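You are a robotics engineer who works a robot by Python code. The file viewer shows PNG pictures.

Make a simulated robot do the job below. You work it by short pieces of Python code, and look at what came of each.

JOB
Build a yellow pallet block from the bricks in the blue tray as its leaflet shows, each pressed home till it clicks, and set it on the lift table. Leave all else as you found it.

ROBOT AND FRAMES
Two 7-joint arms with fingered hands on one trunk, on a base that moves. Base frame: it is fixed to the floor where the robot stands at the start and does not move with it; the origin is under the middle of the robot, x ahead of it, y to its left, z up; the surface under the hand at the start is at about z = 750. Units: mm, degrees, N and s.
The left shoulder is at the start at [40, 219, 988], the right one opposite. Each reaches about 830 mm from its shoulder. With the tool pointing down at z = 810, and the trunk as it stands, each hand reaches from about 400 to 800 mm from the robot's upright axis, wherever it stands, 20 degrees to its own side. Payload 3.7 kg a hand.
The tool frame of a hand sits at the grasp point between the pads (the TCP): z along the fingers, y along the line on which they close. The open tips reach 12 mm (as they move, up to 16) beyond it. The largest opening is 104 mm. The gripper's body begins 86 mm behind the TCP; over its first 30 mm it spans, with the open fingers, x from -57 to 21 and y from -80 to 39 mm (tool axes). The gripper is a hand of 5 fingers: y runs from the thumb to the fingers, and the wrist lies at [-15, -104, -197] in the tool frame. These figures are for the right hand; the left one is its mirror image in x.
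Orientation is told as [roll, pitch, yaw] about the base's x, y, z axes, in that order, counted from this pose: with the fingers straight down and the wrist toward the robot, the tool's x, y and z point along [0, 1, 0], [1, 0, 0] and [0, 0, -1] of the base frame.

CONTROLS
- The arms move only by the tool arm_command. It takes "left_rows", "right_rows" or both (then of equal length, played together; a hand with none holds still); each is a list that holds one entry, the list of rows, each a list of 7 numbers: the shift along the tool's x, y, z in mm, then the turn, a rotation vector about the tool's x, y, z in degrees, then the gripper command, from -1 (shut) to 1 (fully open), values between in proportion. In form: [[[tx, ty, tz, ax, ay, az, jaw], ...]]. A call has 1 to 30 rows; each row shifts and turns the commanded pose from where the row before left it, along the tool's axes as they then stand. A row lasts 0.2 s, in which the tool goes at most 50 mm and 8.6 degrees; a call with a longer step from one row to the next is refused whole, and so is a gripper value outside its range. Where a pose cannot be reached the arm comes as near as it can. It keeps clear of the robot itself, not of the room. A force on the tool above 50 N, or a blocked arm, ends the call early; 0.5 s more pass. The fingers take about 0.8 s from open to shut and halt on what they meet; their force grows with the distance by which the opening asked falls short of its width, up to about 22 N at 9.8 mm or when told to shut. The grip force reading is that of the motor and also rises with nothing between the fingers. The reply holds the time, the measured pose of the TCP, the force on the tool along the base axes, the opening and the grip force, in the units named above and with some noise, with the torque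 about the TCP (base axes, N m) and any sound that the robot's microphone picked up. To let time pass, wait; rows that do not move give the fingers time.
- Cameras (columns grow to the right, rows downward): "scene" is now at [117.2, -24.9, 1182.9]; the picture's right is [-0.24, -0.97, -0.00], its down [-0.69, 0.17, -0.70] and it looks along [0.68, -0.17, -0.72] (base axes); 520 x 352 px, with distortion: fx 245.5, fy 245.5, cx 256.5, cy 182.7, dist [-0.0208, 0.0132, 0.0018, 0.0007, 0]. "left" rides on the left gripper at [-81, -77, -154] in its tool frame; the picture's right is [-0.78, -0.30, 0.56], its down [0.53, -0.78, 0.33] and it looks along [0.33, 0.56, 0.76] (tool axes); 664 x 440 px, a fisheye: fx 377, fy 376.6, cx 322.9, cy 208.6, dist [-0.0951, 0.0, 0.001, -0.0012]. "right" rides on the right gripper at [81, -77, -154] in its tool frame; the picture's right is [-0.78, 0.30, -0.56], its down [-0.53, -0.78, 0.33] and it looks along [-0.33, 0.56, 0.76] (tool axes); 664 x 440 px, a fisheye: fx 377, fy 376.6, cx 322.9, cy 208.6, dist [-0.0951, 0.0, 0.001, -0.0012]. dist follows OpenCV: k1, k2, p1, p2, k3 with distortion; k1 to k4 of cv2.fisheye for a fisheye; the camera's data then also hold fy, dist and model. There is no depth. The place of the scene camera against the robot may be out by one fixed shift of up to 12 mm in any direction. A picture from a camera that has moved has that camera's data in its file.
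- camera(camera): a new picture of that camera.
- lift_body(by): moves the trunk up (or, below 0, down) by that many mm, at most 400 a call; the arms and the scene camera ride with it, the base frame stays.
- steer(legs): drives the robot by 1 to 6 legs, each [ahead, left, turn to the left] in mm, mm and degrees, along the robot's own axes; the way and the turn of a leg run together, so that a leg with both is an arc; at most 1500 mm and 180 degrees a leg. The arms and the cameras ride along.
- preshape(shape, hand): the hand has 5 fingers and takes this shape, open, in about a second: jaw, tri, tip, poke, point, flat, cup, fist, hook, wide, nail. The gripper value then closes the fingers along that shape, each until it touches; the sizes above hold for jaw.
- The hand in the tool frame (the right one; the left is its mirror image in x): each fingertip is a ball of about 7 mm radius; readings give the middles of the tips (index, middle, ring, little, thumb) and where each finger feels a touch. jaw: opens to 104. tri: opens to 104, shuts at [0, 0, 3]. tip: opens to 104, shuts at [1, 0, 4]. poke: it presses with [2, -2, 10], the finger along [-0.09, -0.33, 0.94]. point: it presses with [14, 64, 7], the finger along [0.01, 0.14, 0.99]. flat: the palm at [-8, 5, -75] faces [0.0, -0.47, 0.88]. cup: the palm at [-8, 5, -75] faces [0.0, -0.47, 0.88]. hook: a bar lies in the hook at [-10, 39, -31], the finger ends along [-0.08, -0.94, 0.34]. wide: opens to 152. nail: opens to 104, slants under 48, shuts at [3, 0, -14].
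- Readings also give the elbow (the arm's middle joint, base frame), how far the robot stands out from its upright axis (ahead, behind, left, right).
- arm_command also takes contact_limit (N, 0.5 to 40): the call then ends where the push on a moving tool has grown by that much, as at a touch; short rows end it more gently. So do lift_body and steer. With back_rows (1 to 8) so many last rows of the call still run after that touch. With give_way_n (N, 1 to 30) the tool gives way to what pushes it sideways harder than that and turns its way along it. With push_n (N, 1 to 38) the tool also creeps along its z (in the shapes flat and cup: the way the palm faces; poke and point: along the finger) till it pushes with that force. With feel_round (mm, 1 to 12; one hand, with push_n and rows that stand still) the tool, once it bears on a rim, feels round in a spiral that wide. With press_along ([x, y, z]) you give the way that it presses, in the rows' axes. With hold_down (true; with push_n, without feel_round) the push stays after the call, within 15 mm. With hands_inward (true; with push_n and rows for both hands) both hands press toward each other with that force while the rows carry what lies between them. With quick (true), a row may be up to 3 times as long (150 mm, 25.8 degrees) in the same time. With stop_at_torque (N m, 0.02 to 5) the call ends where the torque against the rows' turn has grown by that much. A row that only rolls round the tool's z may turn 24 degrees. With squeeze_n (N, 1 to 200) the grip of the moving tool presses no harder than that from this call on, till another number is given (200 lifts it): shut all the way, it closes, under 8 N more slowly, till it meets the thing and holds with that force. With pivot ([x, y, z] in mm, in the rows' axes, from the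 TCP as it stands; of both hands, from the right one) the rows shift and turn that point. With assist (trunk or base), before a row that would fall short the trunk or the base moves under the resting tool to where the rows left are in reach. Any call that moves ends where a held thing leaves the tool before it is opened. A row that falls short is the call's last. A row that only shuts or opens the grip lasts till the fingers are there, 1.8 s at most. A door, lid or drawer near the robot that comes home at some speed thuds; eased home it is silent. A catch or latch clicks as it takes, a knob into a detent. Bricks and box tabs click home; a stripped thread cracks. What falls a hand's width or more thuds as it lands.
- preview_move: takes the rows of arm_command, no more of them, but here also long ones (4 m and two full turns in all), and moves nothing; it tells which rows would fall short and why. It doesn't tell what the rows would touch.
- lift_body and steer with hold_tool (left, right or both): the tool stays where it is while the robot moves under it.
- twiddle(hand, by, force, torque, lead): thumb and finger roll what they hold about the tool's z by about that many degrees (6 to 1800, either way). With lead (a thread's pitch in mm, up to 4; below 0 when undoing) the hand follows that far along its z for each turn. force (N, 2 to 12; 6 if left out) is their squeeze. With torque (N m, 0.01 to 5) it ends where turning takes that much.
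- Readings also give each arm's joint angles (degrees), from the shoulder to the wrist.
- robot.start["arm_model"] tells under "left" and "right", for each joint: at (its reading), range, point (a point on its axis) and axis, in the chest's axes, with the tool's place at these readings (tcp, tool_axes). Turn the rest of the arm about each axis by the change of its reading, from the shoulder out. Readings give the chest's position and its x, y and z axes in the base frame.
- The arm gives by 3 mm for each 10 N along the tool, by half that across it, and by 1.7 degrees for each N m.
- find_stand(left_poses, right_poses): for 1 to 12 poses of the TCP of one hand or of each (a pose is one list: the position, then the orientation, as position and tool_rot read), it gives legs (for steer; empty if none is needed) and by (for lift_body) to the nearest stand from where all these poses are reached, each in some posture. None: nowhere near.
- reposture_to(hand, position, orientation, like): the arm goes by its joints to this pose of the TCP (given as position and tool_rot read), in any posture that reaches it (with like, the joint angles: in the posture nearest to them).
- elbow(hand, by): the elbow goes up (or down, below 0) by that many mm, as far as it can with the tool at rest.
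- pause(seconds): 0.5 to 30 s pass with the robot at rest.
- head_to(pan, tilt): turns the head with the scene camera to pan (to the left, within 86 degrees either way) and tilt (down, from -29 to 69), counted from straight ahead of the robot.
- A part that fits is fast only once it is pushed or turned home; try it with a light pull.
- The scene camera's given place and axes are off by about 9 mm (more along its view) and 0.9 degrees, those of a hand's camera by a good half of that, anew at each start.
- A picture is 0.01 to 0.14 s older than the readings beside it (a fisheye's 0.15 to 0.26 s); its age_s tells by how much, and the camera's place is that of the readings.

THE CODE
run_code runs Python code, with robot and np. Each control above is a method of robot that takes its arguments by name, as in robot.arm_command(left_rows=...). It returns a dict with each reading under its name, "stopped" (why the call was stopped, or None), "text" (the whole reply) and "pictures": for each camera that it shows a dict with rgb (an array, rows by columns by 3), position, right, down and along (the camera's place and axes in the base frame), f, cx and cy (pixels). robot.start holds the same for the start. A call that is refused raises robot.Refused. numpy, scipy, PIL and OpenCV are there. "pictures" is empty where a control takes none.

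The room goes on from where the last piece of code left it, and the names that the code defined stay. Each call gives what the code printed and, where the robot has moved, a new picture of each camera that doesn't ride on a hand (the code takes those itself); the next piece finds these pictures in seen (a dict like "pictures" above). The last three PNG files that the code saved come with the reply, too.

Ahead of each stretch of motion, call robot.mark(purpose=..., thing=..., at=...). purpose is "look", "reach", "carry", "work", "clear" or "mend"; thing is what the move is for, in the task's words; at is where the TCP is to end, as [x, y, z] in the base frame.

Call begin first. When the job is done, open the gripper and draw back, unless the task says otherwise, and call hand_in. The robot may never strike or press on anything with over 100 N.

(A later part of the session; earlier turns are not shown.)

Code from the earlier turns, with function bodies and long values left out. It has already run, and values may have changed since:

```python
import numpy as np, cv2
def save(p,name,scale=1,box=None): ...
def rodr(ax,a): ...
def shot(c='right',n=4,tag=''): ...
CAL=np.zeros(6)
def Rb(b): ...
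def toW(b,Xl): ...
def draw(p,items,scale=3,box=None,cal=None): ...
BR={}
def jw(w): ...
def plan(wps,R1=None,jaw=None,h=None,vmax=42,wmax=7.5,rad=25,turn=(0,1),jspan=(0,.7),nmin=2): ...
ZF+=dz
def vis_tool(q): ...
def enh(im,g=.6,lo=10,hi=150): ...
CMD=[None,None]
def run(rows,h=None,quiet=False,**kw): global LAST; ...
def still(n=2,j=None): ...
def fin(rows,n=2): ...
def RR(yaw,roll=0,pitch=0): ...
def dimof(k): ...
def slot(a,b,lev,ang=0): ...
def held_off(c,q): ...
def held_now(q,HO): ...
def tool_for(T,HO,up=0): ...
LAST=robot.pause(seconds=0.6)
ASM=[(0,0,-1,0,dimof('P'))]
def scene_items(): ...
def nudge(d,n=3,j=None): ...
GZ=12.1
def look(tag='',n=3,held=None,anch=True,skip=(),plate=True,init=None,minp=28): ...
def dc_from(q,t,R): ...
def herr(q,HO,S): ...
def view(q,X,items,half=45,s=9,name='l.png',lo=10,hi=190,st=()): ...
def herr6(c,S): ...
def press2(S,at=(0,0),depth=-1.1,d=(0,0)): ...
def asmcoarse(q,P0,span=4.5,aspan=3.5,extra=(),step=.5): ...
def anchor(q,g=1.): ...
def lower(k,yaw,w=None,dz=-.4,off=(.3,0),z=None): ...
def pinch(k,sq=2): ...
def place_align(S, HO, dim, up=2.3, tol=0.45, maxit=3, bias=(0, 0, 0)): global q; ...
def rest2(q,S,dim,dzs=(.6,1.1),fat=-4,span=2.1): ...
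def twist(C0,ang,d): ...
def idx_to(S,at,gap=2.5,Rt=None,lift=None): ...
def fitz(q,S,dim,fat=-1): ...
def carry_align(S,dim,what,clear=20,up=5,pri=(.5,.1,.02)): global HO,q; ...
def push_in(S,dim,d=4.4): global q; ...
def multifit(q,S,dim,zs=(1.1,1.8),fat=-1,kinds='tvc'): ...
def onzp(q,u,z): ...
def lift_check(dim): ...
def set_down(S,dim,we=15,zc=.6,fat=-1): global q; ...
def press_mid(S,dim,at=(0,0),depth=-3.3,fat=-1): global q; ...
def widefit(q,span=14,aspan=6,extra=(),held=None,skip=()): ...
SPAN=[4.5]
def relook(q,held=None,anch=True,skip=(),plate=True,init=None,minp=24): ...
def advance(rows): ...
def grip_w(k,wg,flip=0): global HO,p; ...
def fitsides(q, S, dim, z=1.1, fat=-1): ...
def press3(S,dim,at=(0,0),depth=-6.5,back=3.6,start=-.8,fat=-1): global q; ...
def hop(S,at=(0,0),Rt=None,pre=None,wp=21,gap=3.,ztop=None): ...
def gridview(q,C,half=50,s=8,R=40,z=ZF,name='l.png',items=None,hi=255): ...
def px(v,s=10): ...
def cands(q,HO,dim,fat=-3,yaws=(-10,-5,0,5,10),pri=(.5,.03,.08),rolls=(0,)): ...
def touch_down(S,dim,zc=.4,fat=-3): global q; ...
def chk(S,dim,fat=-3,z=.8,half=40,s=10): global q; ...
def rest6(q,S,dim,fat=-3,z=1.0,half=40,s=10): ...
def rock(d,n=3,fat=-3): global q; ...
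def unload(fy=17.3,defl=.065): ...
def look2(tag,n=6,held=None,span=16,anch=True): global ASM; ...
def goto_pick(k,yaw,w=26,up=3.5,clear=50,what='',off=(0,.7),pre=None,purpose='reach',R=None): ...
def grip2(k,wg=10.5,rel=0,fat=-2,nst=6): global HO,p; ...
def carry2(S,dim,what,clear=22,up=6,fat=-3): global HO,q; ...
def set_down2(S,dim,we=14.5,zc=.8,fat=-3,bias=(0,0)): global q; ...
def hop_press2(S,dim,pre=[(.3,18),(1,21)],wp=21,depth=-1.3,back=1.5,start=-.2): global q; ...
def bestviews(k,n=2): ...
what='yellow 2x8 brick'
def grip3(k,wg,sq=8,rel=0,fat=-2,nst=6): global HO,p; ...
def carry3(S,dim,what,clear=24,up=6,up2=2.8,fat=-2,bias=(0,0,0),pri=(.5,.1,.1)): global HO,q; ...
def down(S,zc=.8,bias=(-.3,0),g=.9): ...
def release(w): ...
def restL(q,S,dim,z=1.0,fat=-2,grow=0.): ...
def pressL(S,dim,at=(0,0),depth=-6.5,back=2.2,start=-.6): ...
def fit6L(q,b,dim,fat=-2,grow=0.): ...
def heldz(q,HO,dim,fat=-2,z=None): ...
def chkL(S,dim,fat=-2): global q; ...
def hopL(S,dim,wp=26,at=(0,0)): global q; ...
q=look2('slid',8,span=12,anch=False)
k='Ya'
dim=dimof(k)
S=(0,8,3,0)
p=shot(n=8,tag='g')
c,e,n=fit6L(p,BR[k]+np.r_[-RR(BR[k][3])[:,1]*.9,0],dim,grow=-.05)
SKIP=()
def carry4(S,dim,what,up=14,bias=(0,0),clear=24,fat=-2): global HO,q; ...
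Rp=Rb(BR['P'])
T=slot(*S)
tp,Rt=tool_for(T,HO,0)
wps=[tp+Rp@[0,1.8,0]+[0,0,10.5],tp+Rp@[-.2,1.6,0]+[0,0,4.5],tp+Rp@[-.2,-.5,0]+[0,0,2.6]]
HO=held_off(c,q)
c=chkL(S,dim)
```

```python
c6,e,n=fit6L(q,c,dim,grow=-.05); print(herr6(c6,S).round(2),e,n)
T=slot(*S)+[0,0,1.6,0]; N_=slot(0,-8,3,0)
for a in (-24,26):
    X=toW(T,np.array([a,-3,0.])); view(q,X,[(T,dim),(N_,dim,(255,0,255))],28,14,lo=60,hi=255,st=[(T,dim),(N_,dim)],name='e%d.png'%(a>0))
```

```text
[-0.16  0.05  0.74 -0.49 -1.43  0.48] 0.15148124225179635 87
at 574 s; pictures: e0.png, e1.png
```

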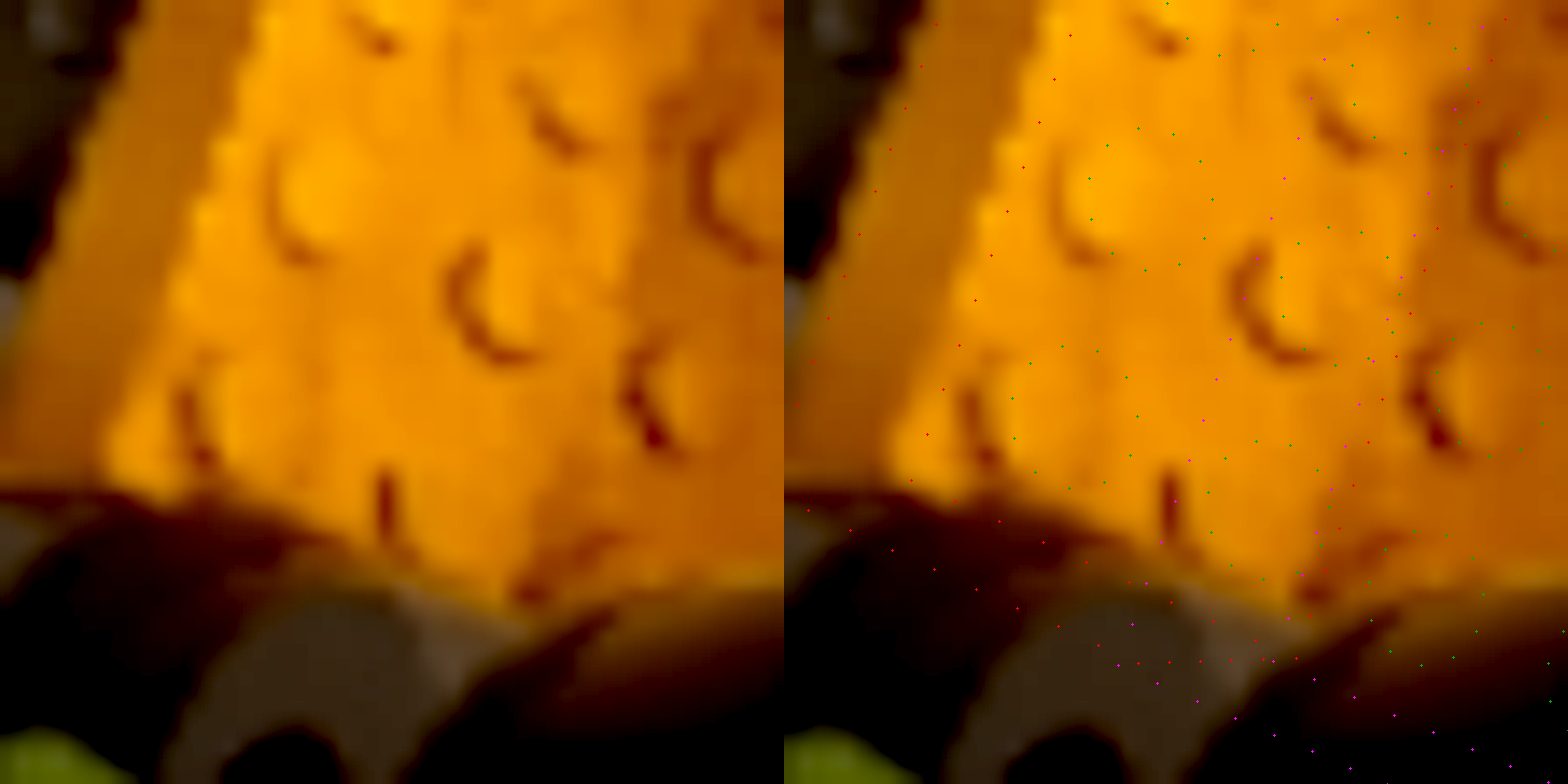

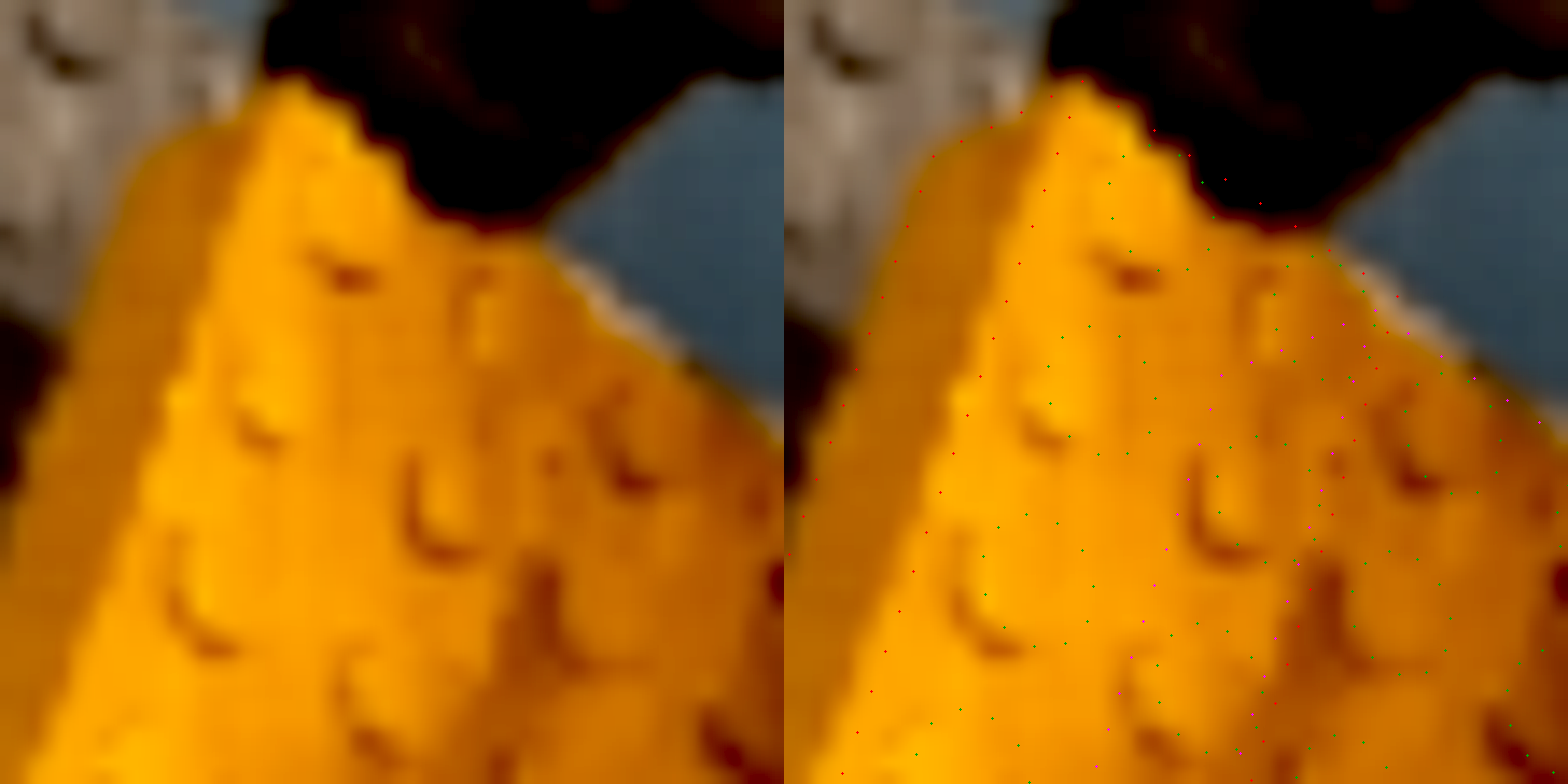

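```python
robot.mark(purpose='work',thing=what,at=[round(x) for x in CMD[0]])
run([nudge(Rb(BR['P'])@[.3,-.4,0],0)[0],nudge(Rb(BR['P'])@[.3,-.4,0],0)[0]]+still(3),quiet=True); c=chkL(S,dim)
```

```text
chk vis [ 549.52 -127.58  800.59] [-0.16  0.02 19.11] plate d [ 0.15  0.07 -0.44] n (75, 548) med 0.12 
F [-0.25, 0.36, 0.09] hand err [ 0.46 -0.56  0.89  0.24] g 3.5 [[-0.2, 30.7, 4.6], None, None, None, [0.4, -33.9, 3.0]] cmd-vis [-0.75 -0.16 -0.29]
  heldz [-0.12 -0.26 12.1 ] -0.32 err [ 0.37 -0.56  0.89  0.27] e 0.15 n 76
  heldz [ 0.28 -0.8  11.29] -0.35 err [-0.18 -0.16  1.7   0.23] e 0.15 n 80
at 576 s; pictures: scene, l.png
```

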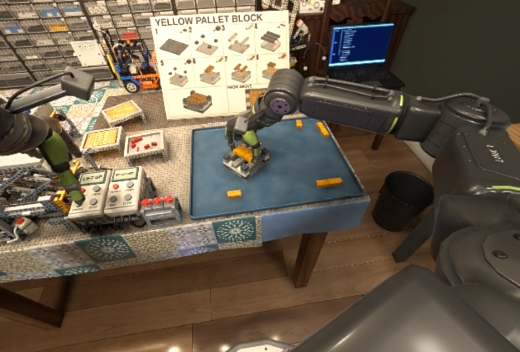

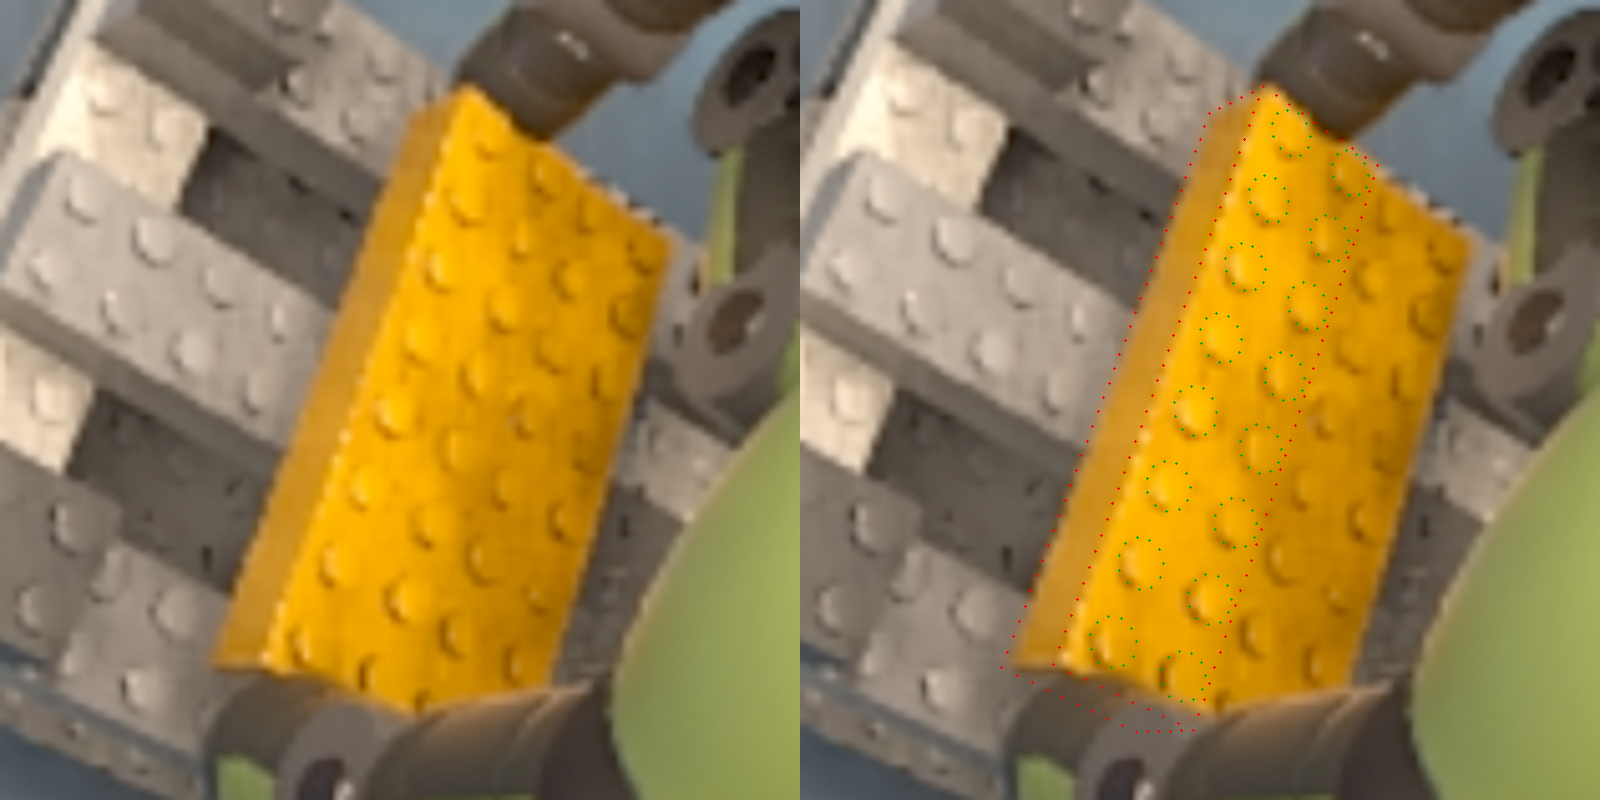

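```python
IDX=np.array([2.6,19.8,12.0])
if release(72):
    e=hopL(S,dim)
    if abs(e[0])<.5 and abs(e[1]-.05)+abs(e[3])*.5<.5: ok=pressL(S,dim,at=(0,-.6))
```

```text
released [-0.3 42.8  4.1] [ -0.2 -43.6   2.5] None
t 579.4 p [528.8, -131.3, 812.6] [-0.1, 0.1, 19.3] F [-0.1, 0.6, 0.1] T [-0.01, 0.0, -0.02] w 25.8 g 0.1 idx [0.0, 18.4, 4.0] th [-0.1, -19.1, 1.7]   {'mean force': [-0.05, -0.15, 0.12]}
hop vis [ 531.18 -135.71  814.27] [-0.14  0.09 19.1 ] plate d [-0.01 -0.04  0.05] n (85, 618) med 0.12   vis-cmd [0.24 0.63 0.17] [-0.16  0.04 -0.  ]
  multi [ 0.06 -0.2   1.7   0.11] 0.16 85
idx [0.41 0.49 5.03] [ 0.  18.4  4. ]
t 581.9 p [529.9, -131.6, 807.5] [0.0, -2.4, 19.4] F [-2.4, 0.1, 26.2] T [0.23, -0.42, 0.03] w 24.7 g 0.1 idx [0.0, 18.4, 4.0] th [0.2, -21.4, 2.4]  ['heard: click'] {'mean force': [-0.91, 0.98, 25.88], 'touch': [[3.2, 20.6, 12.3], None, None, None, None]}
click True
pressed vis [ 531.97 -136.18  808.13] [-0.15 -2.18 19.2 ] plate d [ 0.09 -0.07  0.01] n (75, 588) med 0.13 
  fitz z -0.14 tilt [-0.48 -0.22] e 0.27 93
  contact [ 2.25  0.57 -0.59]
at 582 s; pictures: scene, l.png
```

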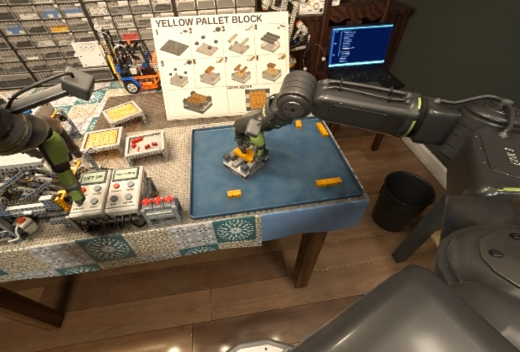

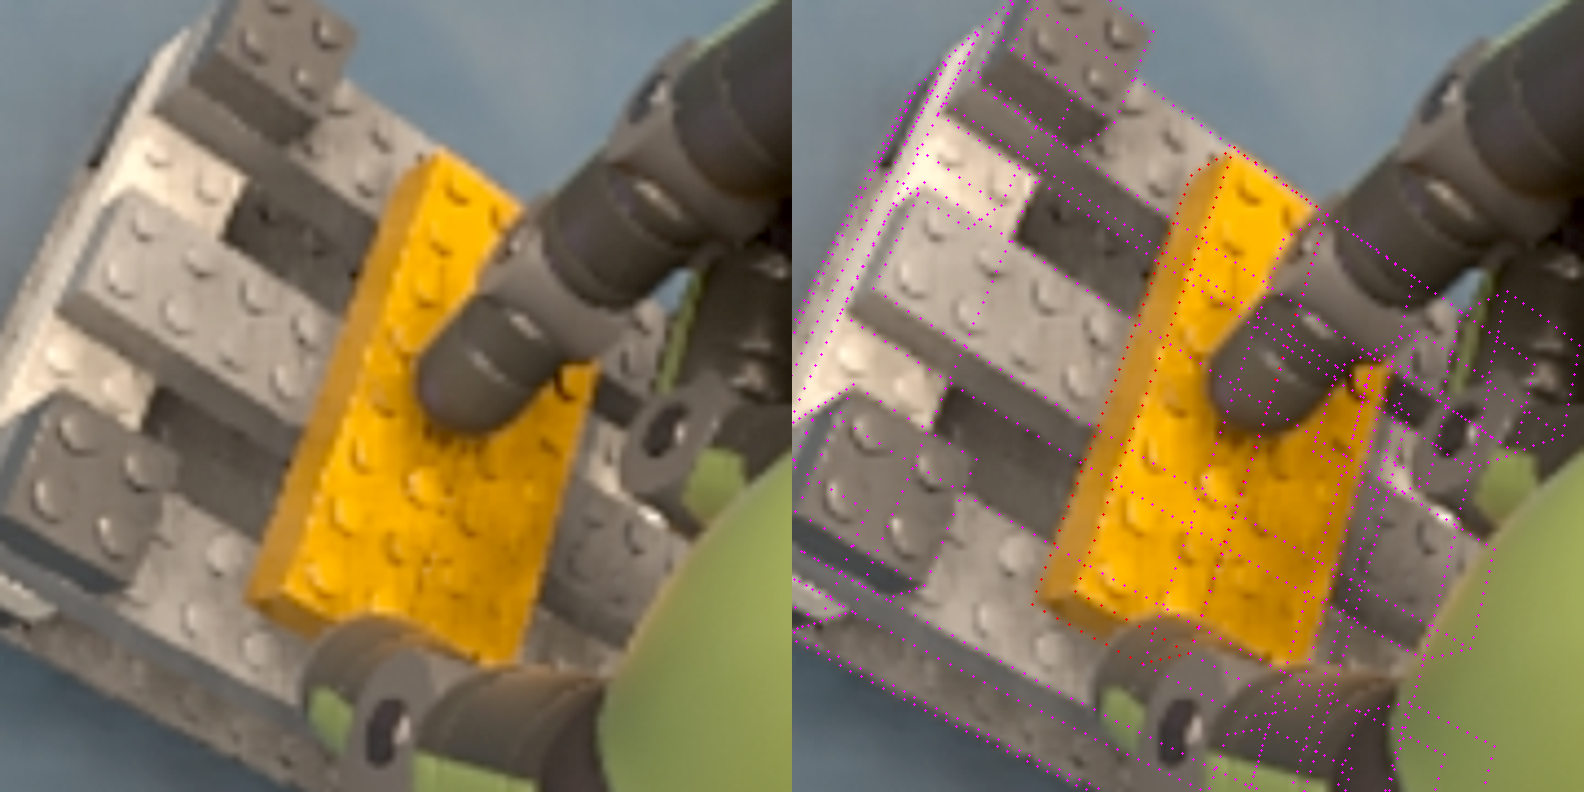

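```python
ASM.append((0,8,3,0,dim))
k='Yc'; dim=dimof(k); S=(0,24,3,0)
p=goto_pick(k,BR[k][3],w=75,up=6,what=what,off=(1.3,.7),pre=unload(fy=19.5,defl=.06),clear=60)
t,R=vis_tool(p); print(R.T@(BR[k][:3]-t), (t-CMD[0]).round(2))
save(enh(draw(p,scene_items()+[(BR['yb'],dimof('yb'),(0,255,0))],2.2,None,CAL+p['dc']),.7,10,255),'l.png')
```

```text
unload [  0.4   2.4 -18.1]
 [0.35, 0.05, 0.07]
[wide d [ 6.4  0.1 -0.4] score 6.0] at Yc vis [ 380.32 -276.05  773.12] [ 0.32 -0.19 68.68] P [ 559.6 -133.2  755.6   17.5] (120, 344) med 0.21   vis-cmd [ 0.93  0.45 -0.58] [ 0.29  0.22 -0.08]
Yc at [ 377.9  -275.94  755.6    68.77] moved [ 0.   -0.02  0.02] score 12.8 err 0.13 n 113
[ 2.19596832 -0.83422526 17.53011457] [ 0.37  0.18 -0.23]
at 586 s; pictures: scene, l.png
```

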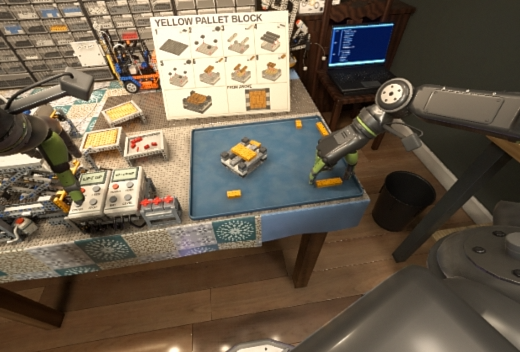

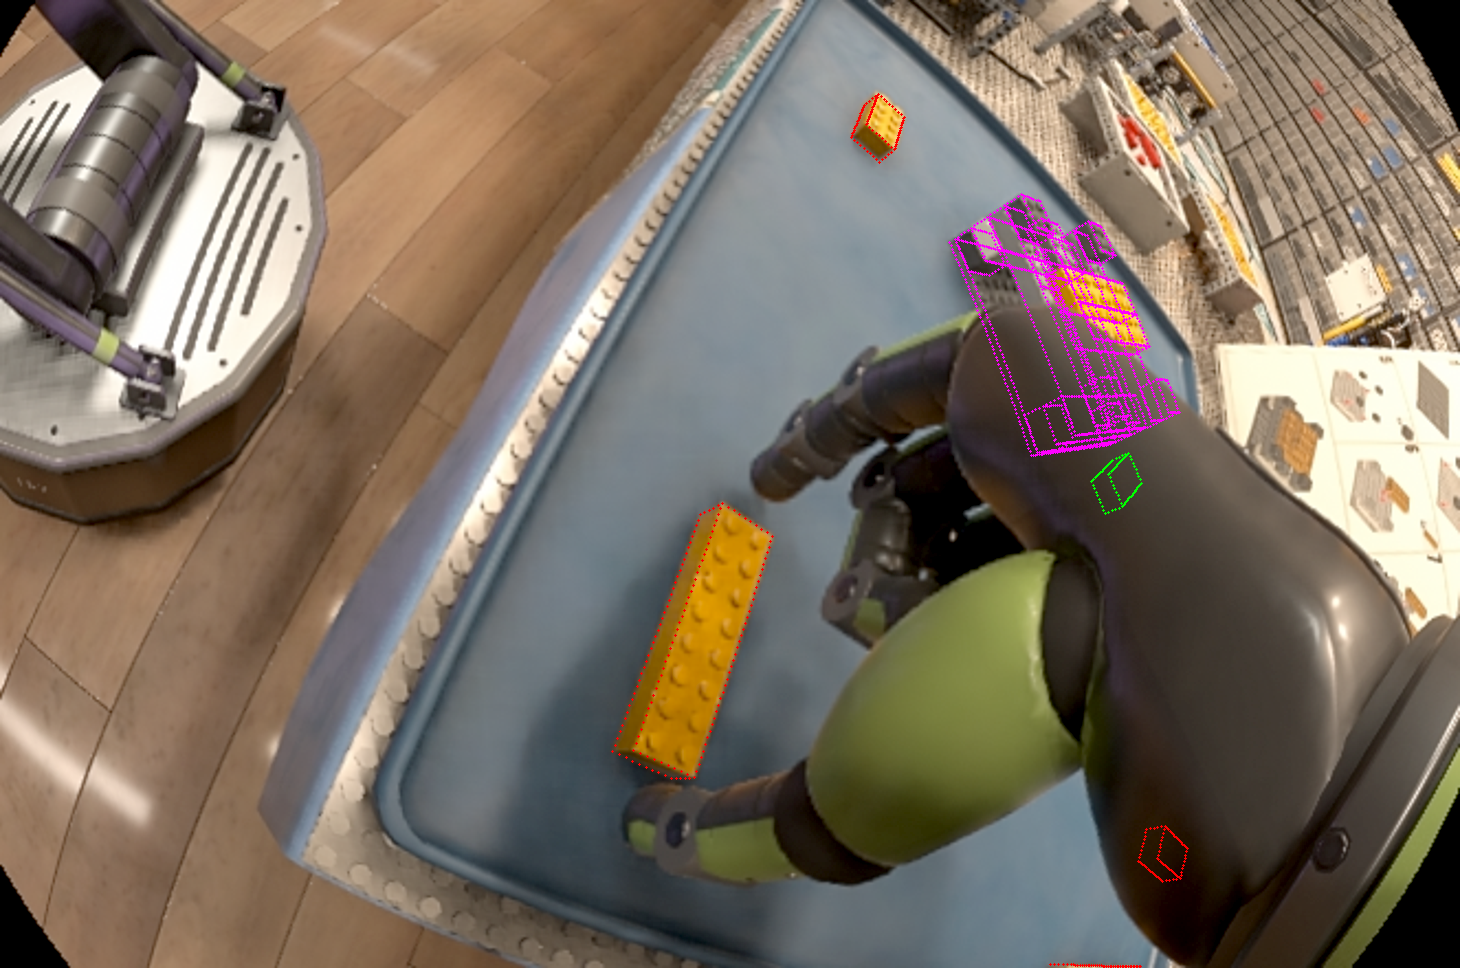

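```python
lower(k,BR[k][3],dz=-.1,off=(2.3,-.1)); print(LAST['right_mean force'],LAST.get('right_touch'))
c=grip3(k,58)
robot.mark(purpose='carry',thing=what,at=[round(x) for x in tool_for(slot(*S),HO,0)[0]])
if abs(HO[0][0]-1.8)<1.3 and abs(HO[0][2]-12.1)<.7 and lift_check(dim):
    c,h=carry4(S,dim,what,up=13.5)
```

```text
[0.04, -0.29, -0.09] None
t 589.8 p [379.2, -274.0, 765.9] [0.1, -0.1, 69.0] F [-0.7, -0.1, 0.2] T [0.02, -0.01, 0.02] w 60.2 g 7.2 idx [0.8, 36.2, 4.1] th [0.4, -37.9, 2.8]   {'mean force': [-0.27, 0.06, 0.2], 'touch': [[0.0, 30.7, 3.5], None, None, None, [0.4, -31.5, 2.2]]}
g vis [ 381.38 -278.06  766.79] [ 0.61 -0.54 69.24] plate d [ 0. -0.  0.] n (51, 404) med 0.31 (plate kept)
grip [ 2.42 -1.01 11.21] 0.4 0.13 97
at 590 s; pictures: scene, r.png
```

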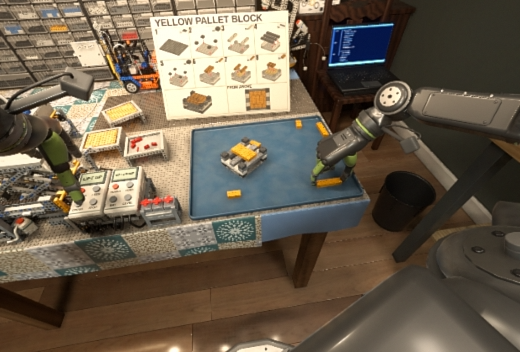

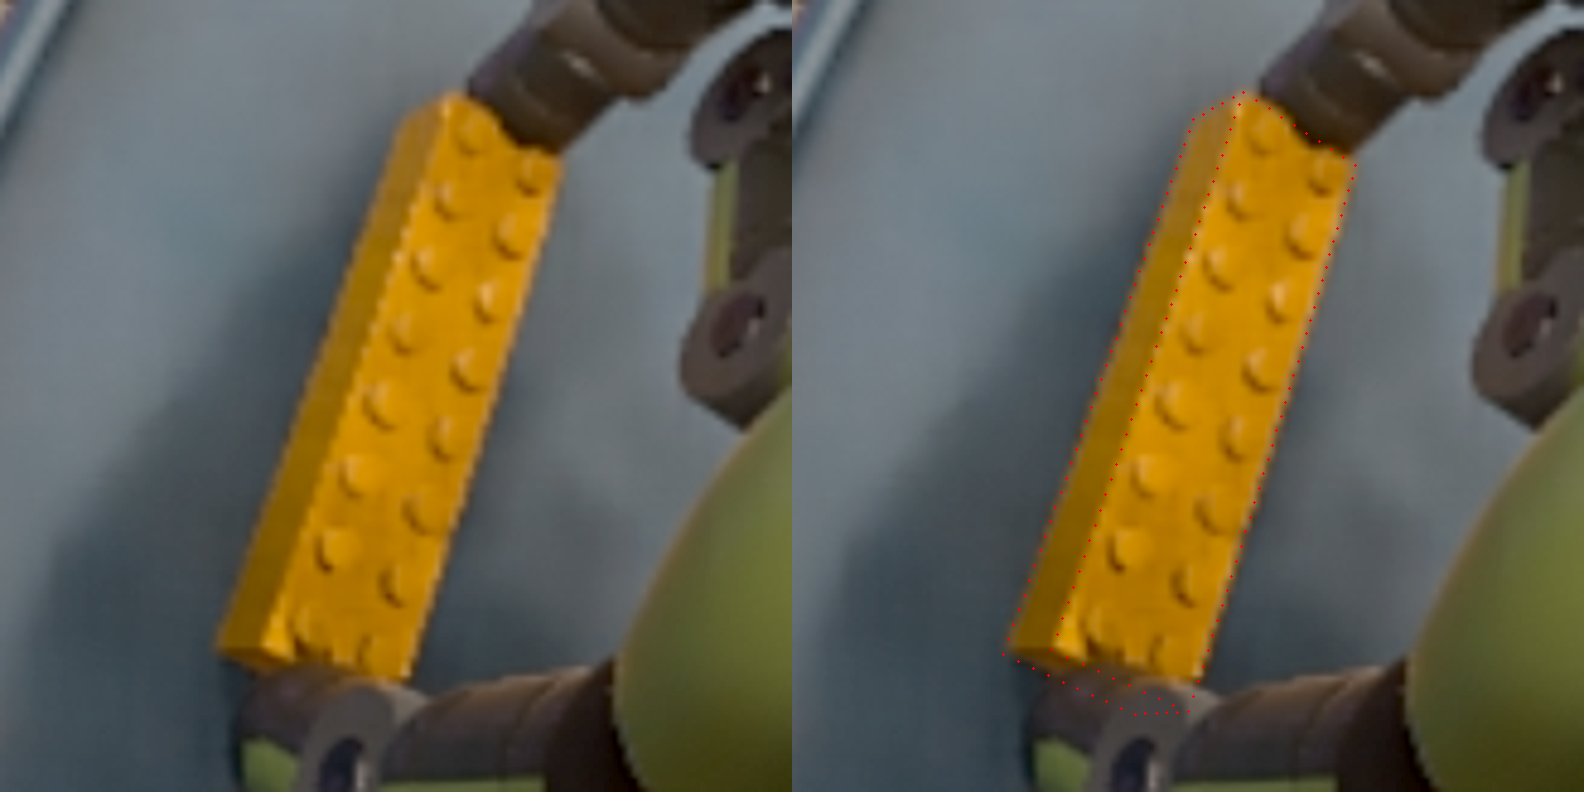

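```python
c6,e,n=fit6L(p,c,dim,grow=-.05); HO=held_off(c6,p); print(HO,c6[4:],e,n)
SPAN[0]=12
if abs(HO[0][2]-12.1)<.7 and lift_check(dim):
    c,h=carry4(S,dim,what,up=14)
```

```text
(array([ 2.02057809, -0.50069938, 11.83458805]), np.float64(0.2988984190043311)) [-0.28559744  0.06870381] 0.10663984420988239 98
lift g 4.7 w 60.0 [[0.5, 32.5, 4.1], None, None, None, [0.3, -32.0, 2.8]] None
t 595.2 p [550.9, -108.3, 813.1] [-0.2, 0.1, 17.3] F [-0.7, 0.0, 0.2] T [0.01, 0.02, 0.02] w 58.4 g 3.2 idx [-1.0, 35.8, 4.2] th [0.4, -37.9, 2.8]   {'mean force': [0.16, -0.02, 0.13], 'touch': [[-1.2, 31.0, 4.6], None, None, None, [0.5, -32.3, 2.6]]}
[wide d [ 0.  -0.9  0.3] score 6.6] hover vis [ 551.65 -112.75  813.95] [-0.27  0.05 17.2 ] P [ 559.2 -134.   755.6   17.5] (84, 534) med 0.14   vis-cmd [-1.8  -0.67  0.51] [-0.28 -0.03  0.01]
hover vis [ 551.65 -112.75  813.94] [-0.27  0.06 17.2 ] plate d [-0.  0. -0.] n (84, 535) med 0.14 
  heldz [ 2.27 -0.77 11.83] 0.65 err [-1.54  0.73 14.49  0.31] e 0.18 n 93
  6: [ 1.94 -0.23 12.17] [-1.1  0.6]
at 595 s; pictures: scene, l.png
```

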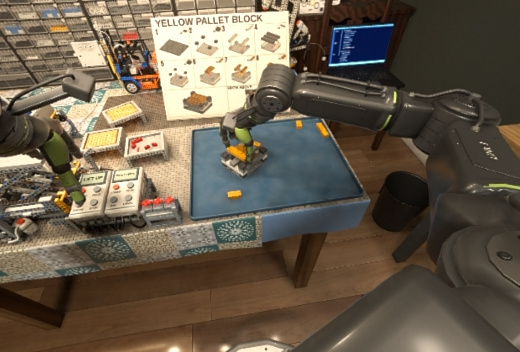

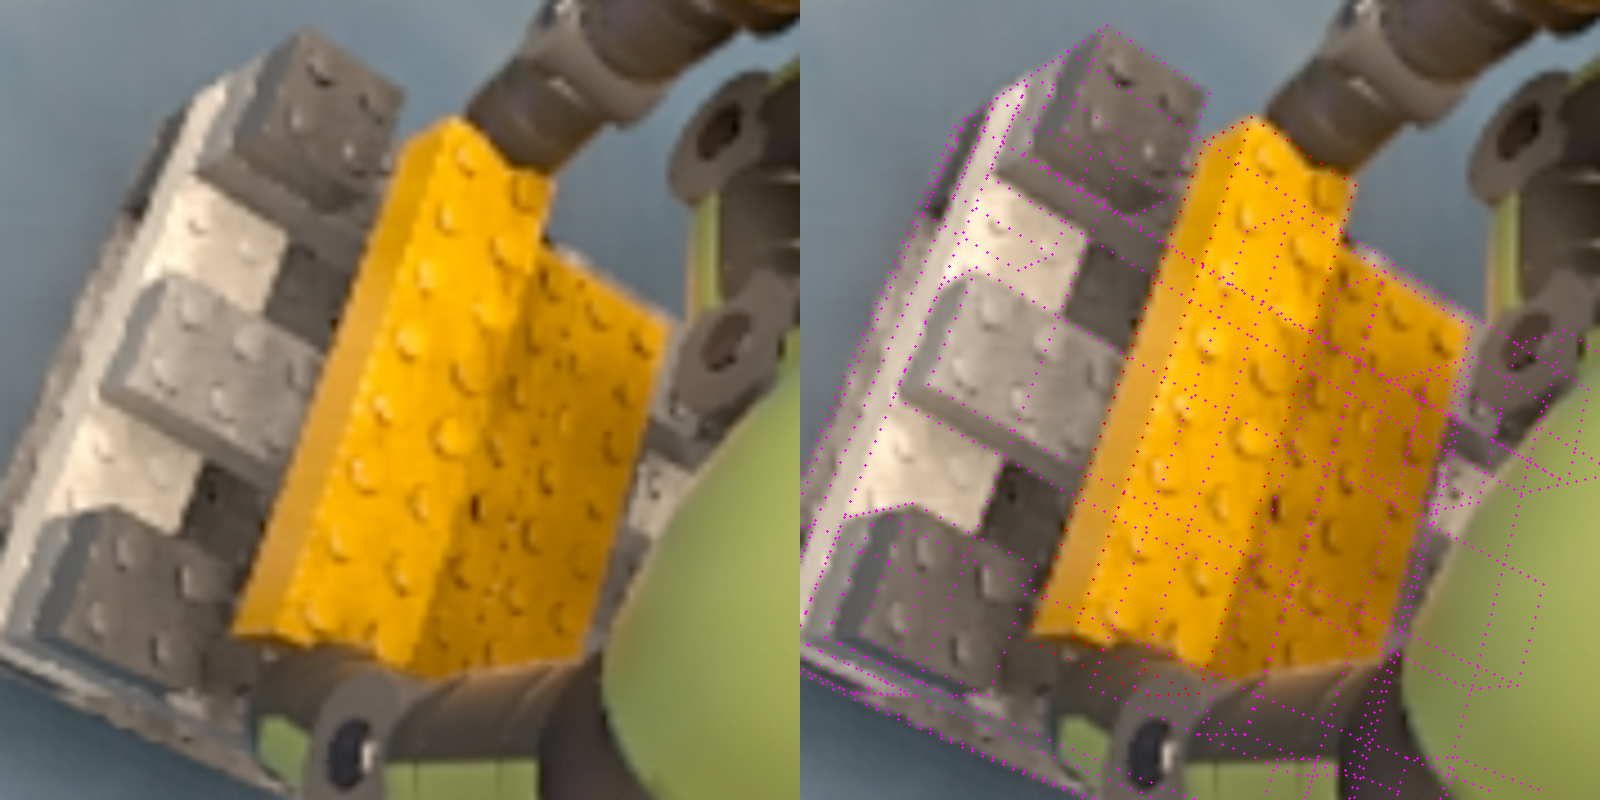

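```python
HO=(np.array([2.08,-.45,12.05]),.6)
tp,Rt=tool_for(slot(*S),HO,10.7)
run(fin(plan([tp],Rt,vmax=2,wmax=1,nmin=2),4),quiet=True)
def chkS(S,dim,fat=-2,anch=False):
    global q
    q=look('chk',10,(HO,dim),anch=anch,skip=SKIP); print('F',LAST['right_mean force'],'hand err',herr(q,HO,S).round(2),'g',LAST['right_gripper_force'],LAST.get('right_touch'),'cmd-vis',(Rb(BR['P']).T@(CMD[0]-q['vt'])).round(2))
    c,h=heldz(q,HO,dim,fat); c6,e,n=fit6L(q,c,dim,grow=-.05); print('  6:',herr6(c6,S).round(2),round(e,2),n)
    h_=int(max(45,dim[0]*1.3)); view(q,c,[(c,dim)],h_,400/h_,hi=255,st=[(c,dim)]); return c
c=chkS(S,dim)
```

```text
chk vis [ 552.86 -113.47  809.97] [-0.24  0.17 17.21] plate d [ 0.11 -0.    0.04] n (80, 536) med 0.14 
F [-0.22, 0.05, -0.26] hand err [-0.41 -0.47 10.32  0.24] g 4.8 [[0.4, 30.8, 4.0], None, None, None, [-1.0, -31.7, 3.2]] cmd-vis [0.27 0.45 0.38]
  heldz [ 2.34 -0.77 12.05] 1.22 err [-0.73 -0.2  10.32  0.86] e 0.20 n 92
  6: [-0.36 -0.47 10.13  0.56 -1.33  0.63] 0.15 96
at 597 s; pictures: scene, l.png
```

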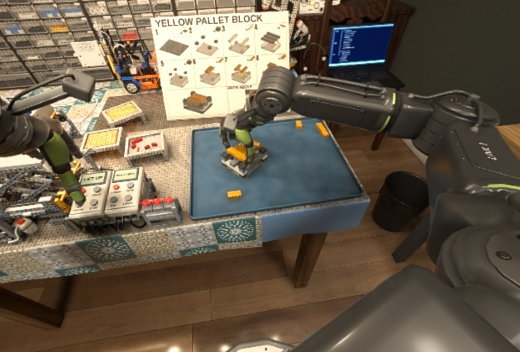

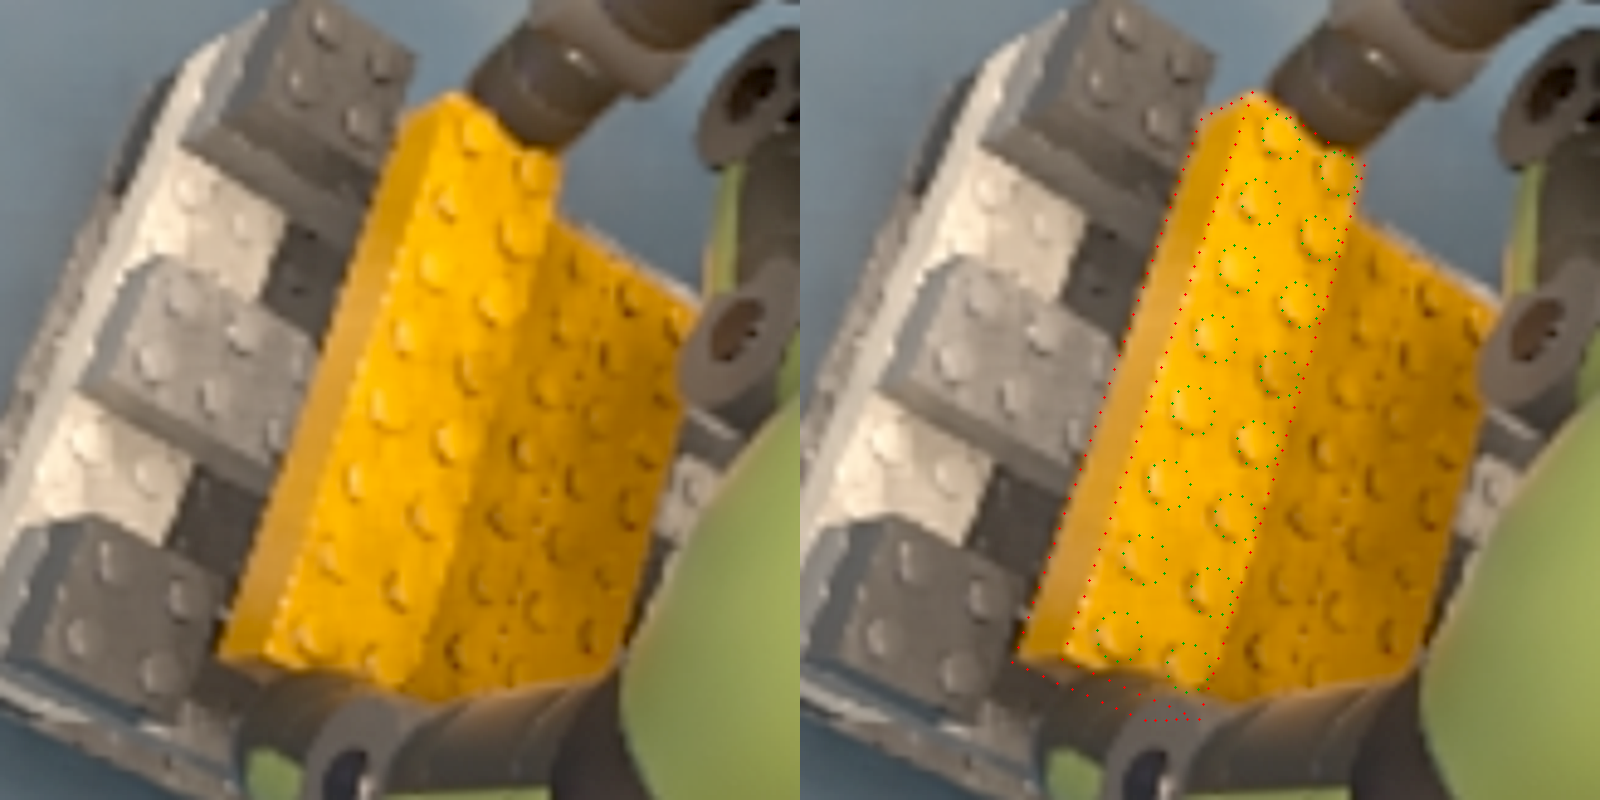

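```python
HO=(np.array([2.2,-.55,12.1]),1.0)
C0=held_now(q,HO)[:3]; Rz=rodr((0,0,1),np.radians(-.65)); tp=C0+Rz@(CMD[0]-C0)
run(fin(plan([tp+[0,0,-.3],tp+[0,0,-2.9]],Rz@CMD[1],vmax=.9,wmax=1,rad=.1,turn=(0,.3)),3),quiet=True)
c=chkS(S,dim)
```

```text
chk vis [ 552.95 -112.72  806.9 ] [ 0.15 -0.24 16.72] plate d [ 0.    0.17 -0.45] n (72, 531) med 0.15 
F [-0.09, -0.15, -0.32] hand err [-0.33  0.27  7.21  0.6 ] g 4.7 [[0.3, 31.0, 4.3], None, None, None, [0.8, -33.3, 2.9]] cmd-vis [-0.07 -0.25  0.54]
  heldz [ 2.25 -0.32 12.1 ] 0.16 err [-0.1   0.32  7.21 -0.23] e 0.36 n 84
  6: [ 0.14 -0.39  6.72 -0.34 -2.77  0.59] 0.14 87
at 599 s; pictures: scene, l.png
```

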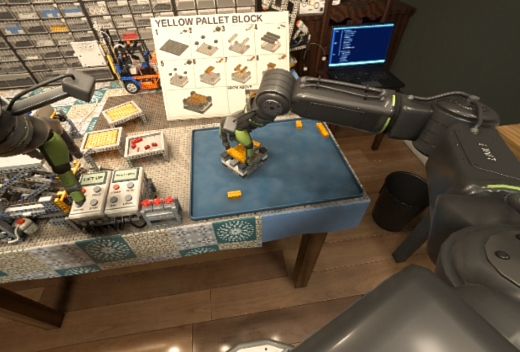

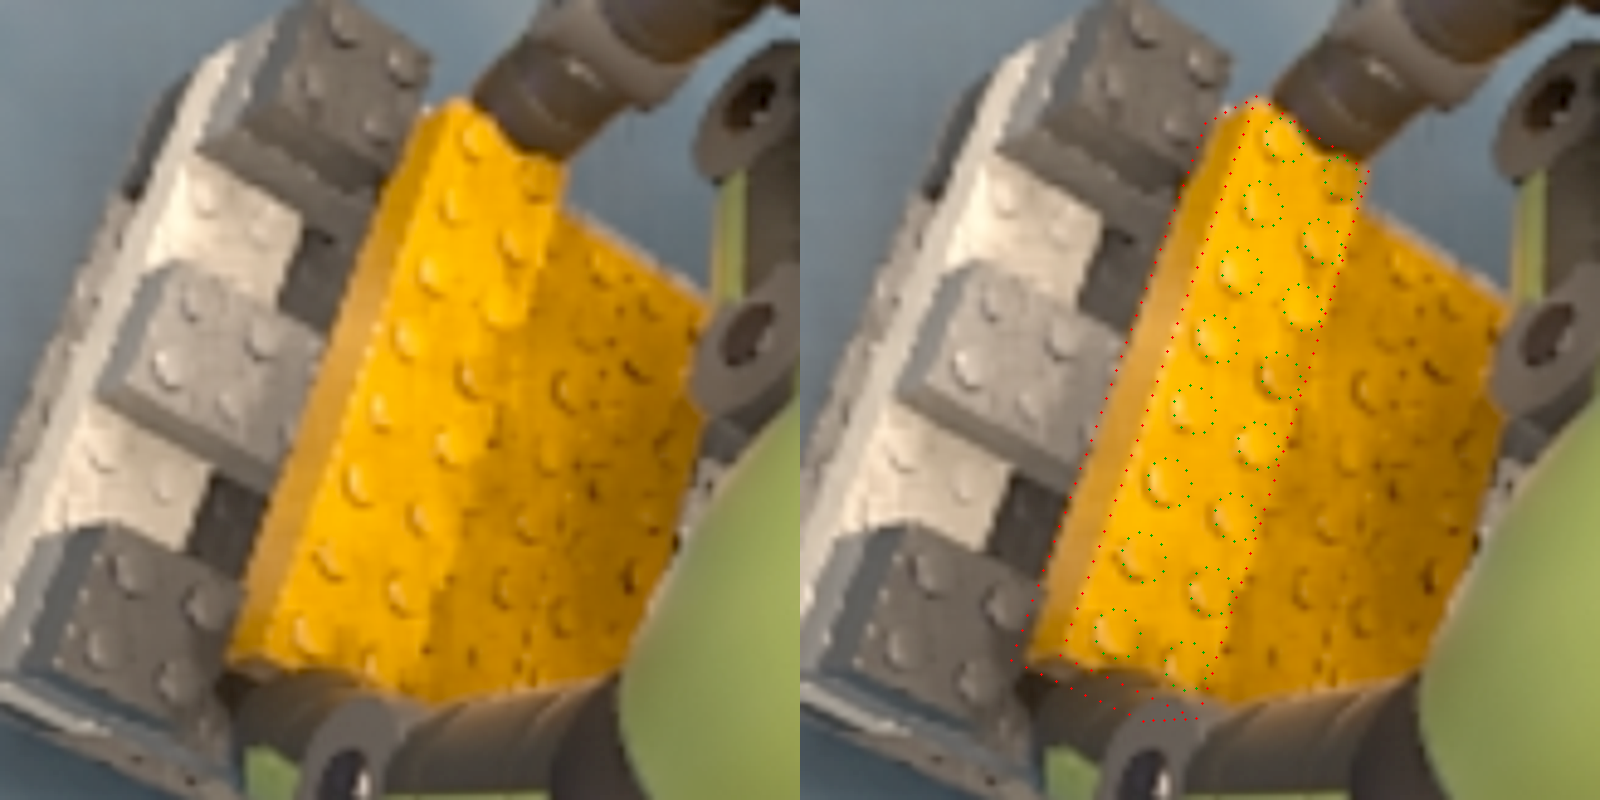

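```python
run(fin(plan([CMD[0]+[0,0,-5.1]],vmax=1.3),3),quiet=True)
c=chkS(S,dim)
T=slot(*S)+[0,0,herr(q,HO,S)[2],0]; N_=slot(0,8,3,0)
view(q,toW(T,np.array([26,-3,0.])),[(T,dim),(N_,dim,(255,0,255))],28,14,lo=30,hi=255,st=[(T,dim),(N_,dim)],name='e1.png')
```

```text
chk vis [ 553.26 -112.63  802.2 ] [ 0.15 -0.2  16.71] plate d [-0.1   0.18 -0.  ] n (68, 494) med 0.14 
F [0.14, 0.3, 0.19] hand err [0.02 0.06 2.5  0.6 ] g 4.1 [[0.8, 30.6, 3.7], None, None, None, [-0.4, -32.2, 2.5]] cmd-vis [-0.39 -0.25  0.15]
  heldz [ 2.02 -0.5  12.1 ] 0.52 err [ 0.07 -0.12  2.5   0.12] e 0.22 n 87
  6: [-0.23 -0.39  2.34 -0.51 -1.32  1.24] 0.15 84
at 601 s; pictures: scene, l.png, e1.png
```

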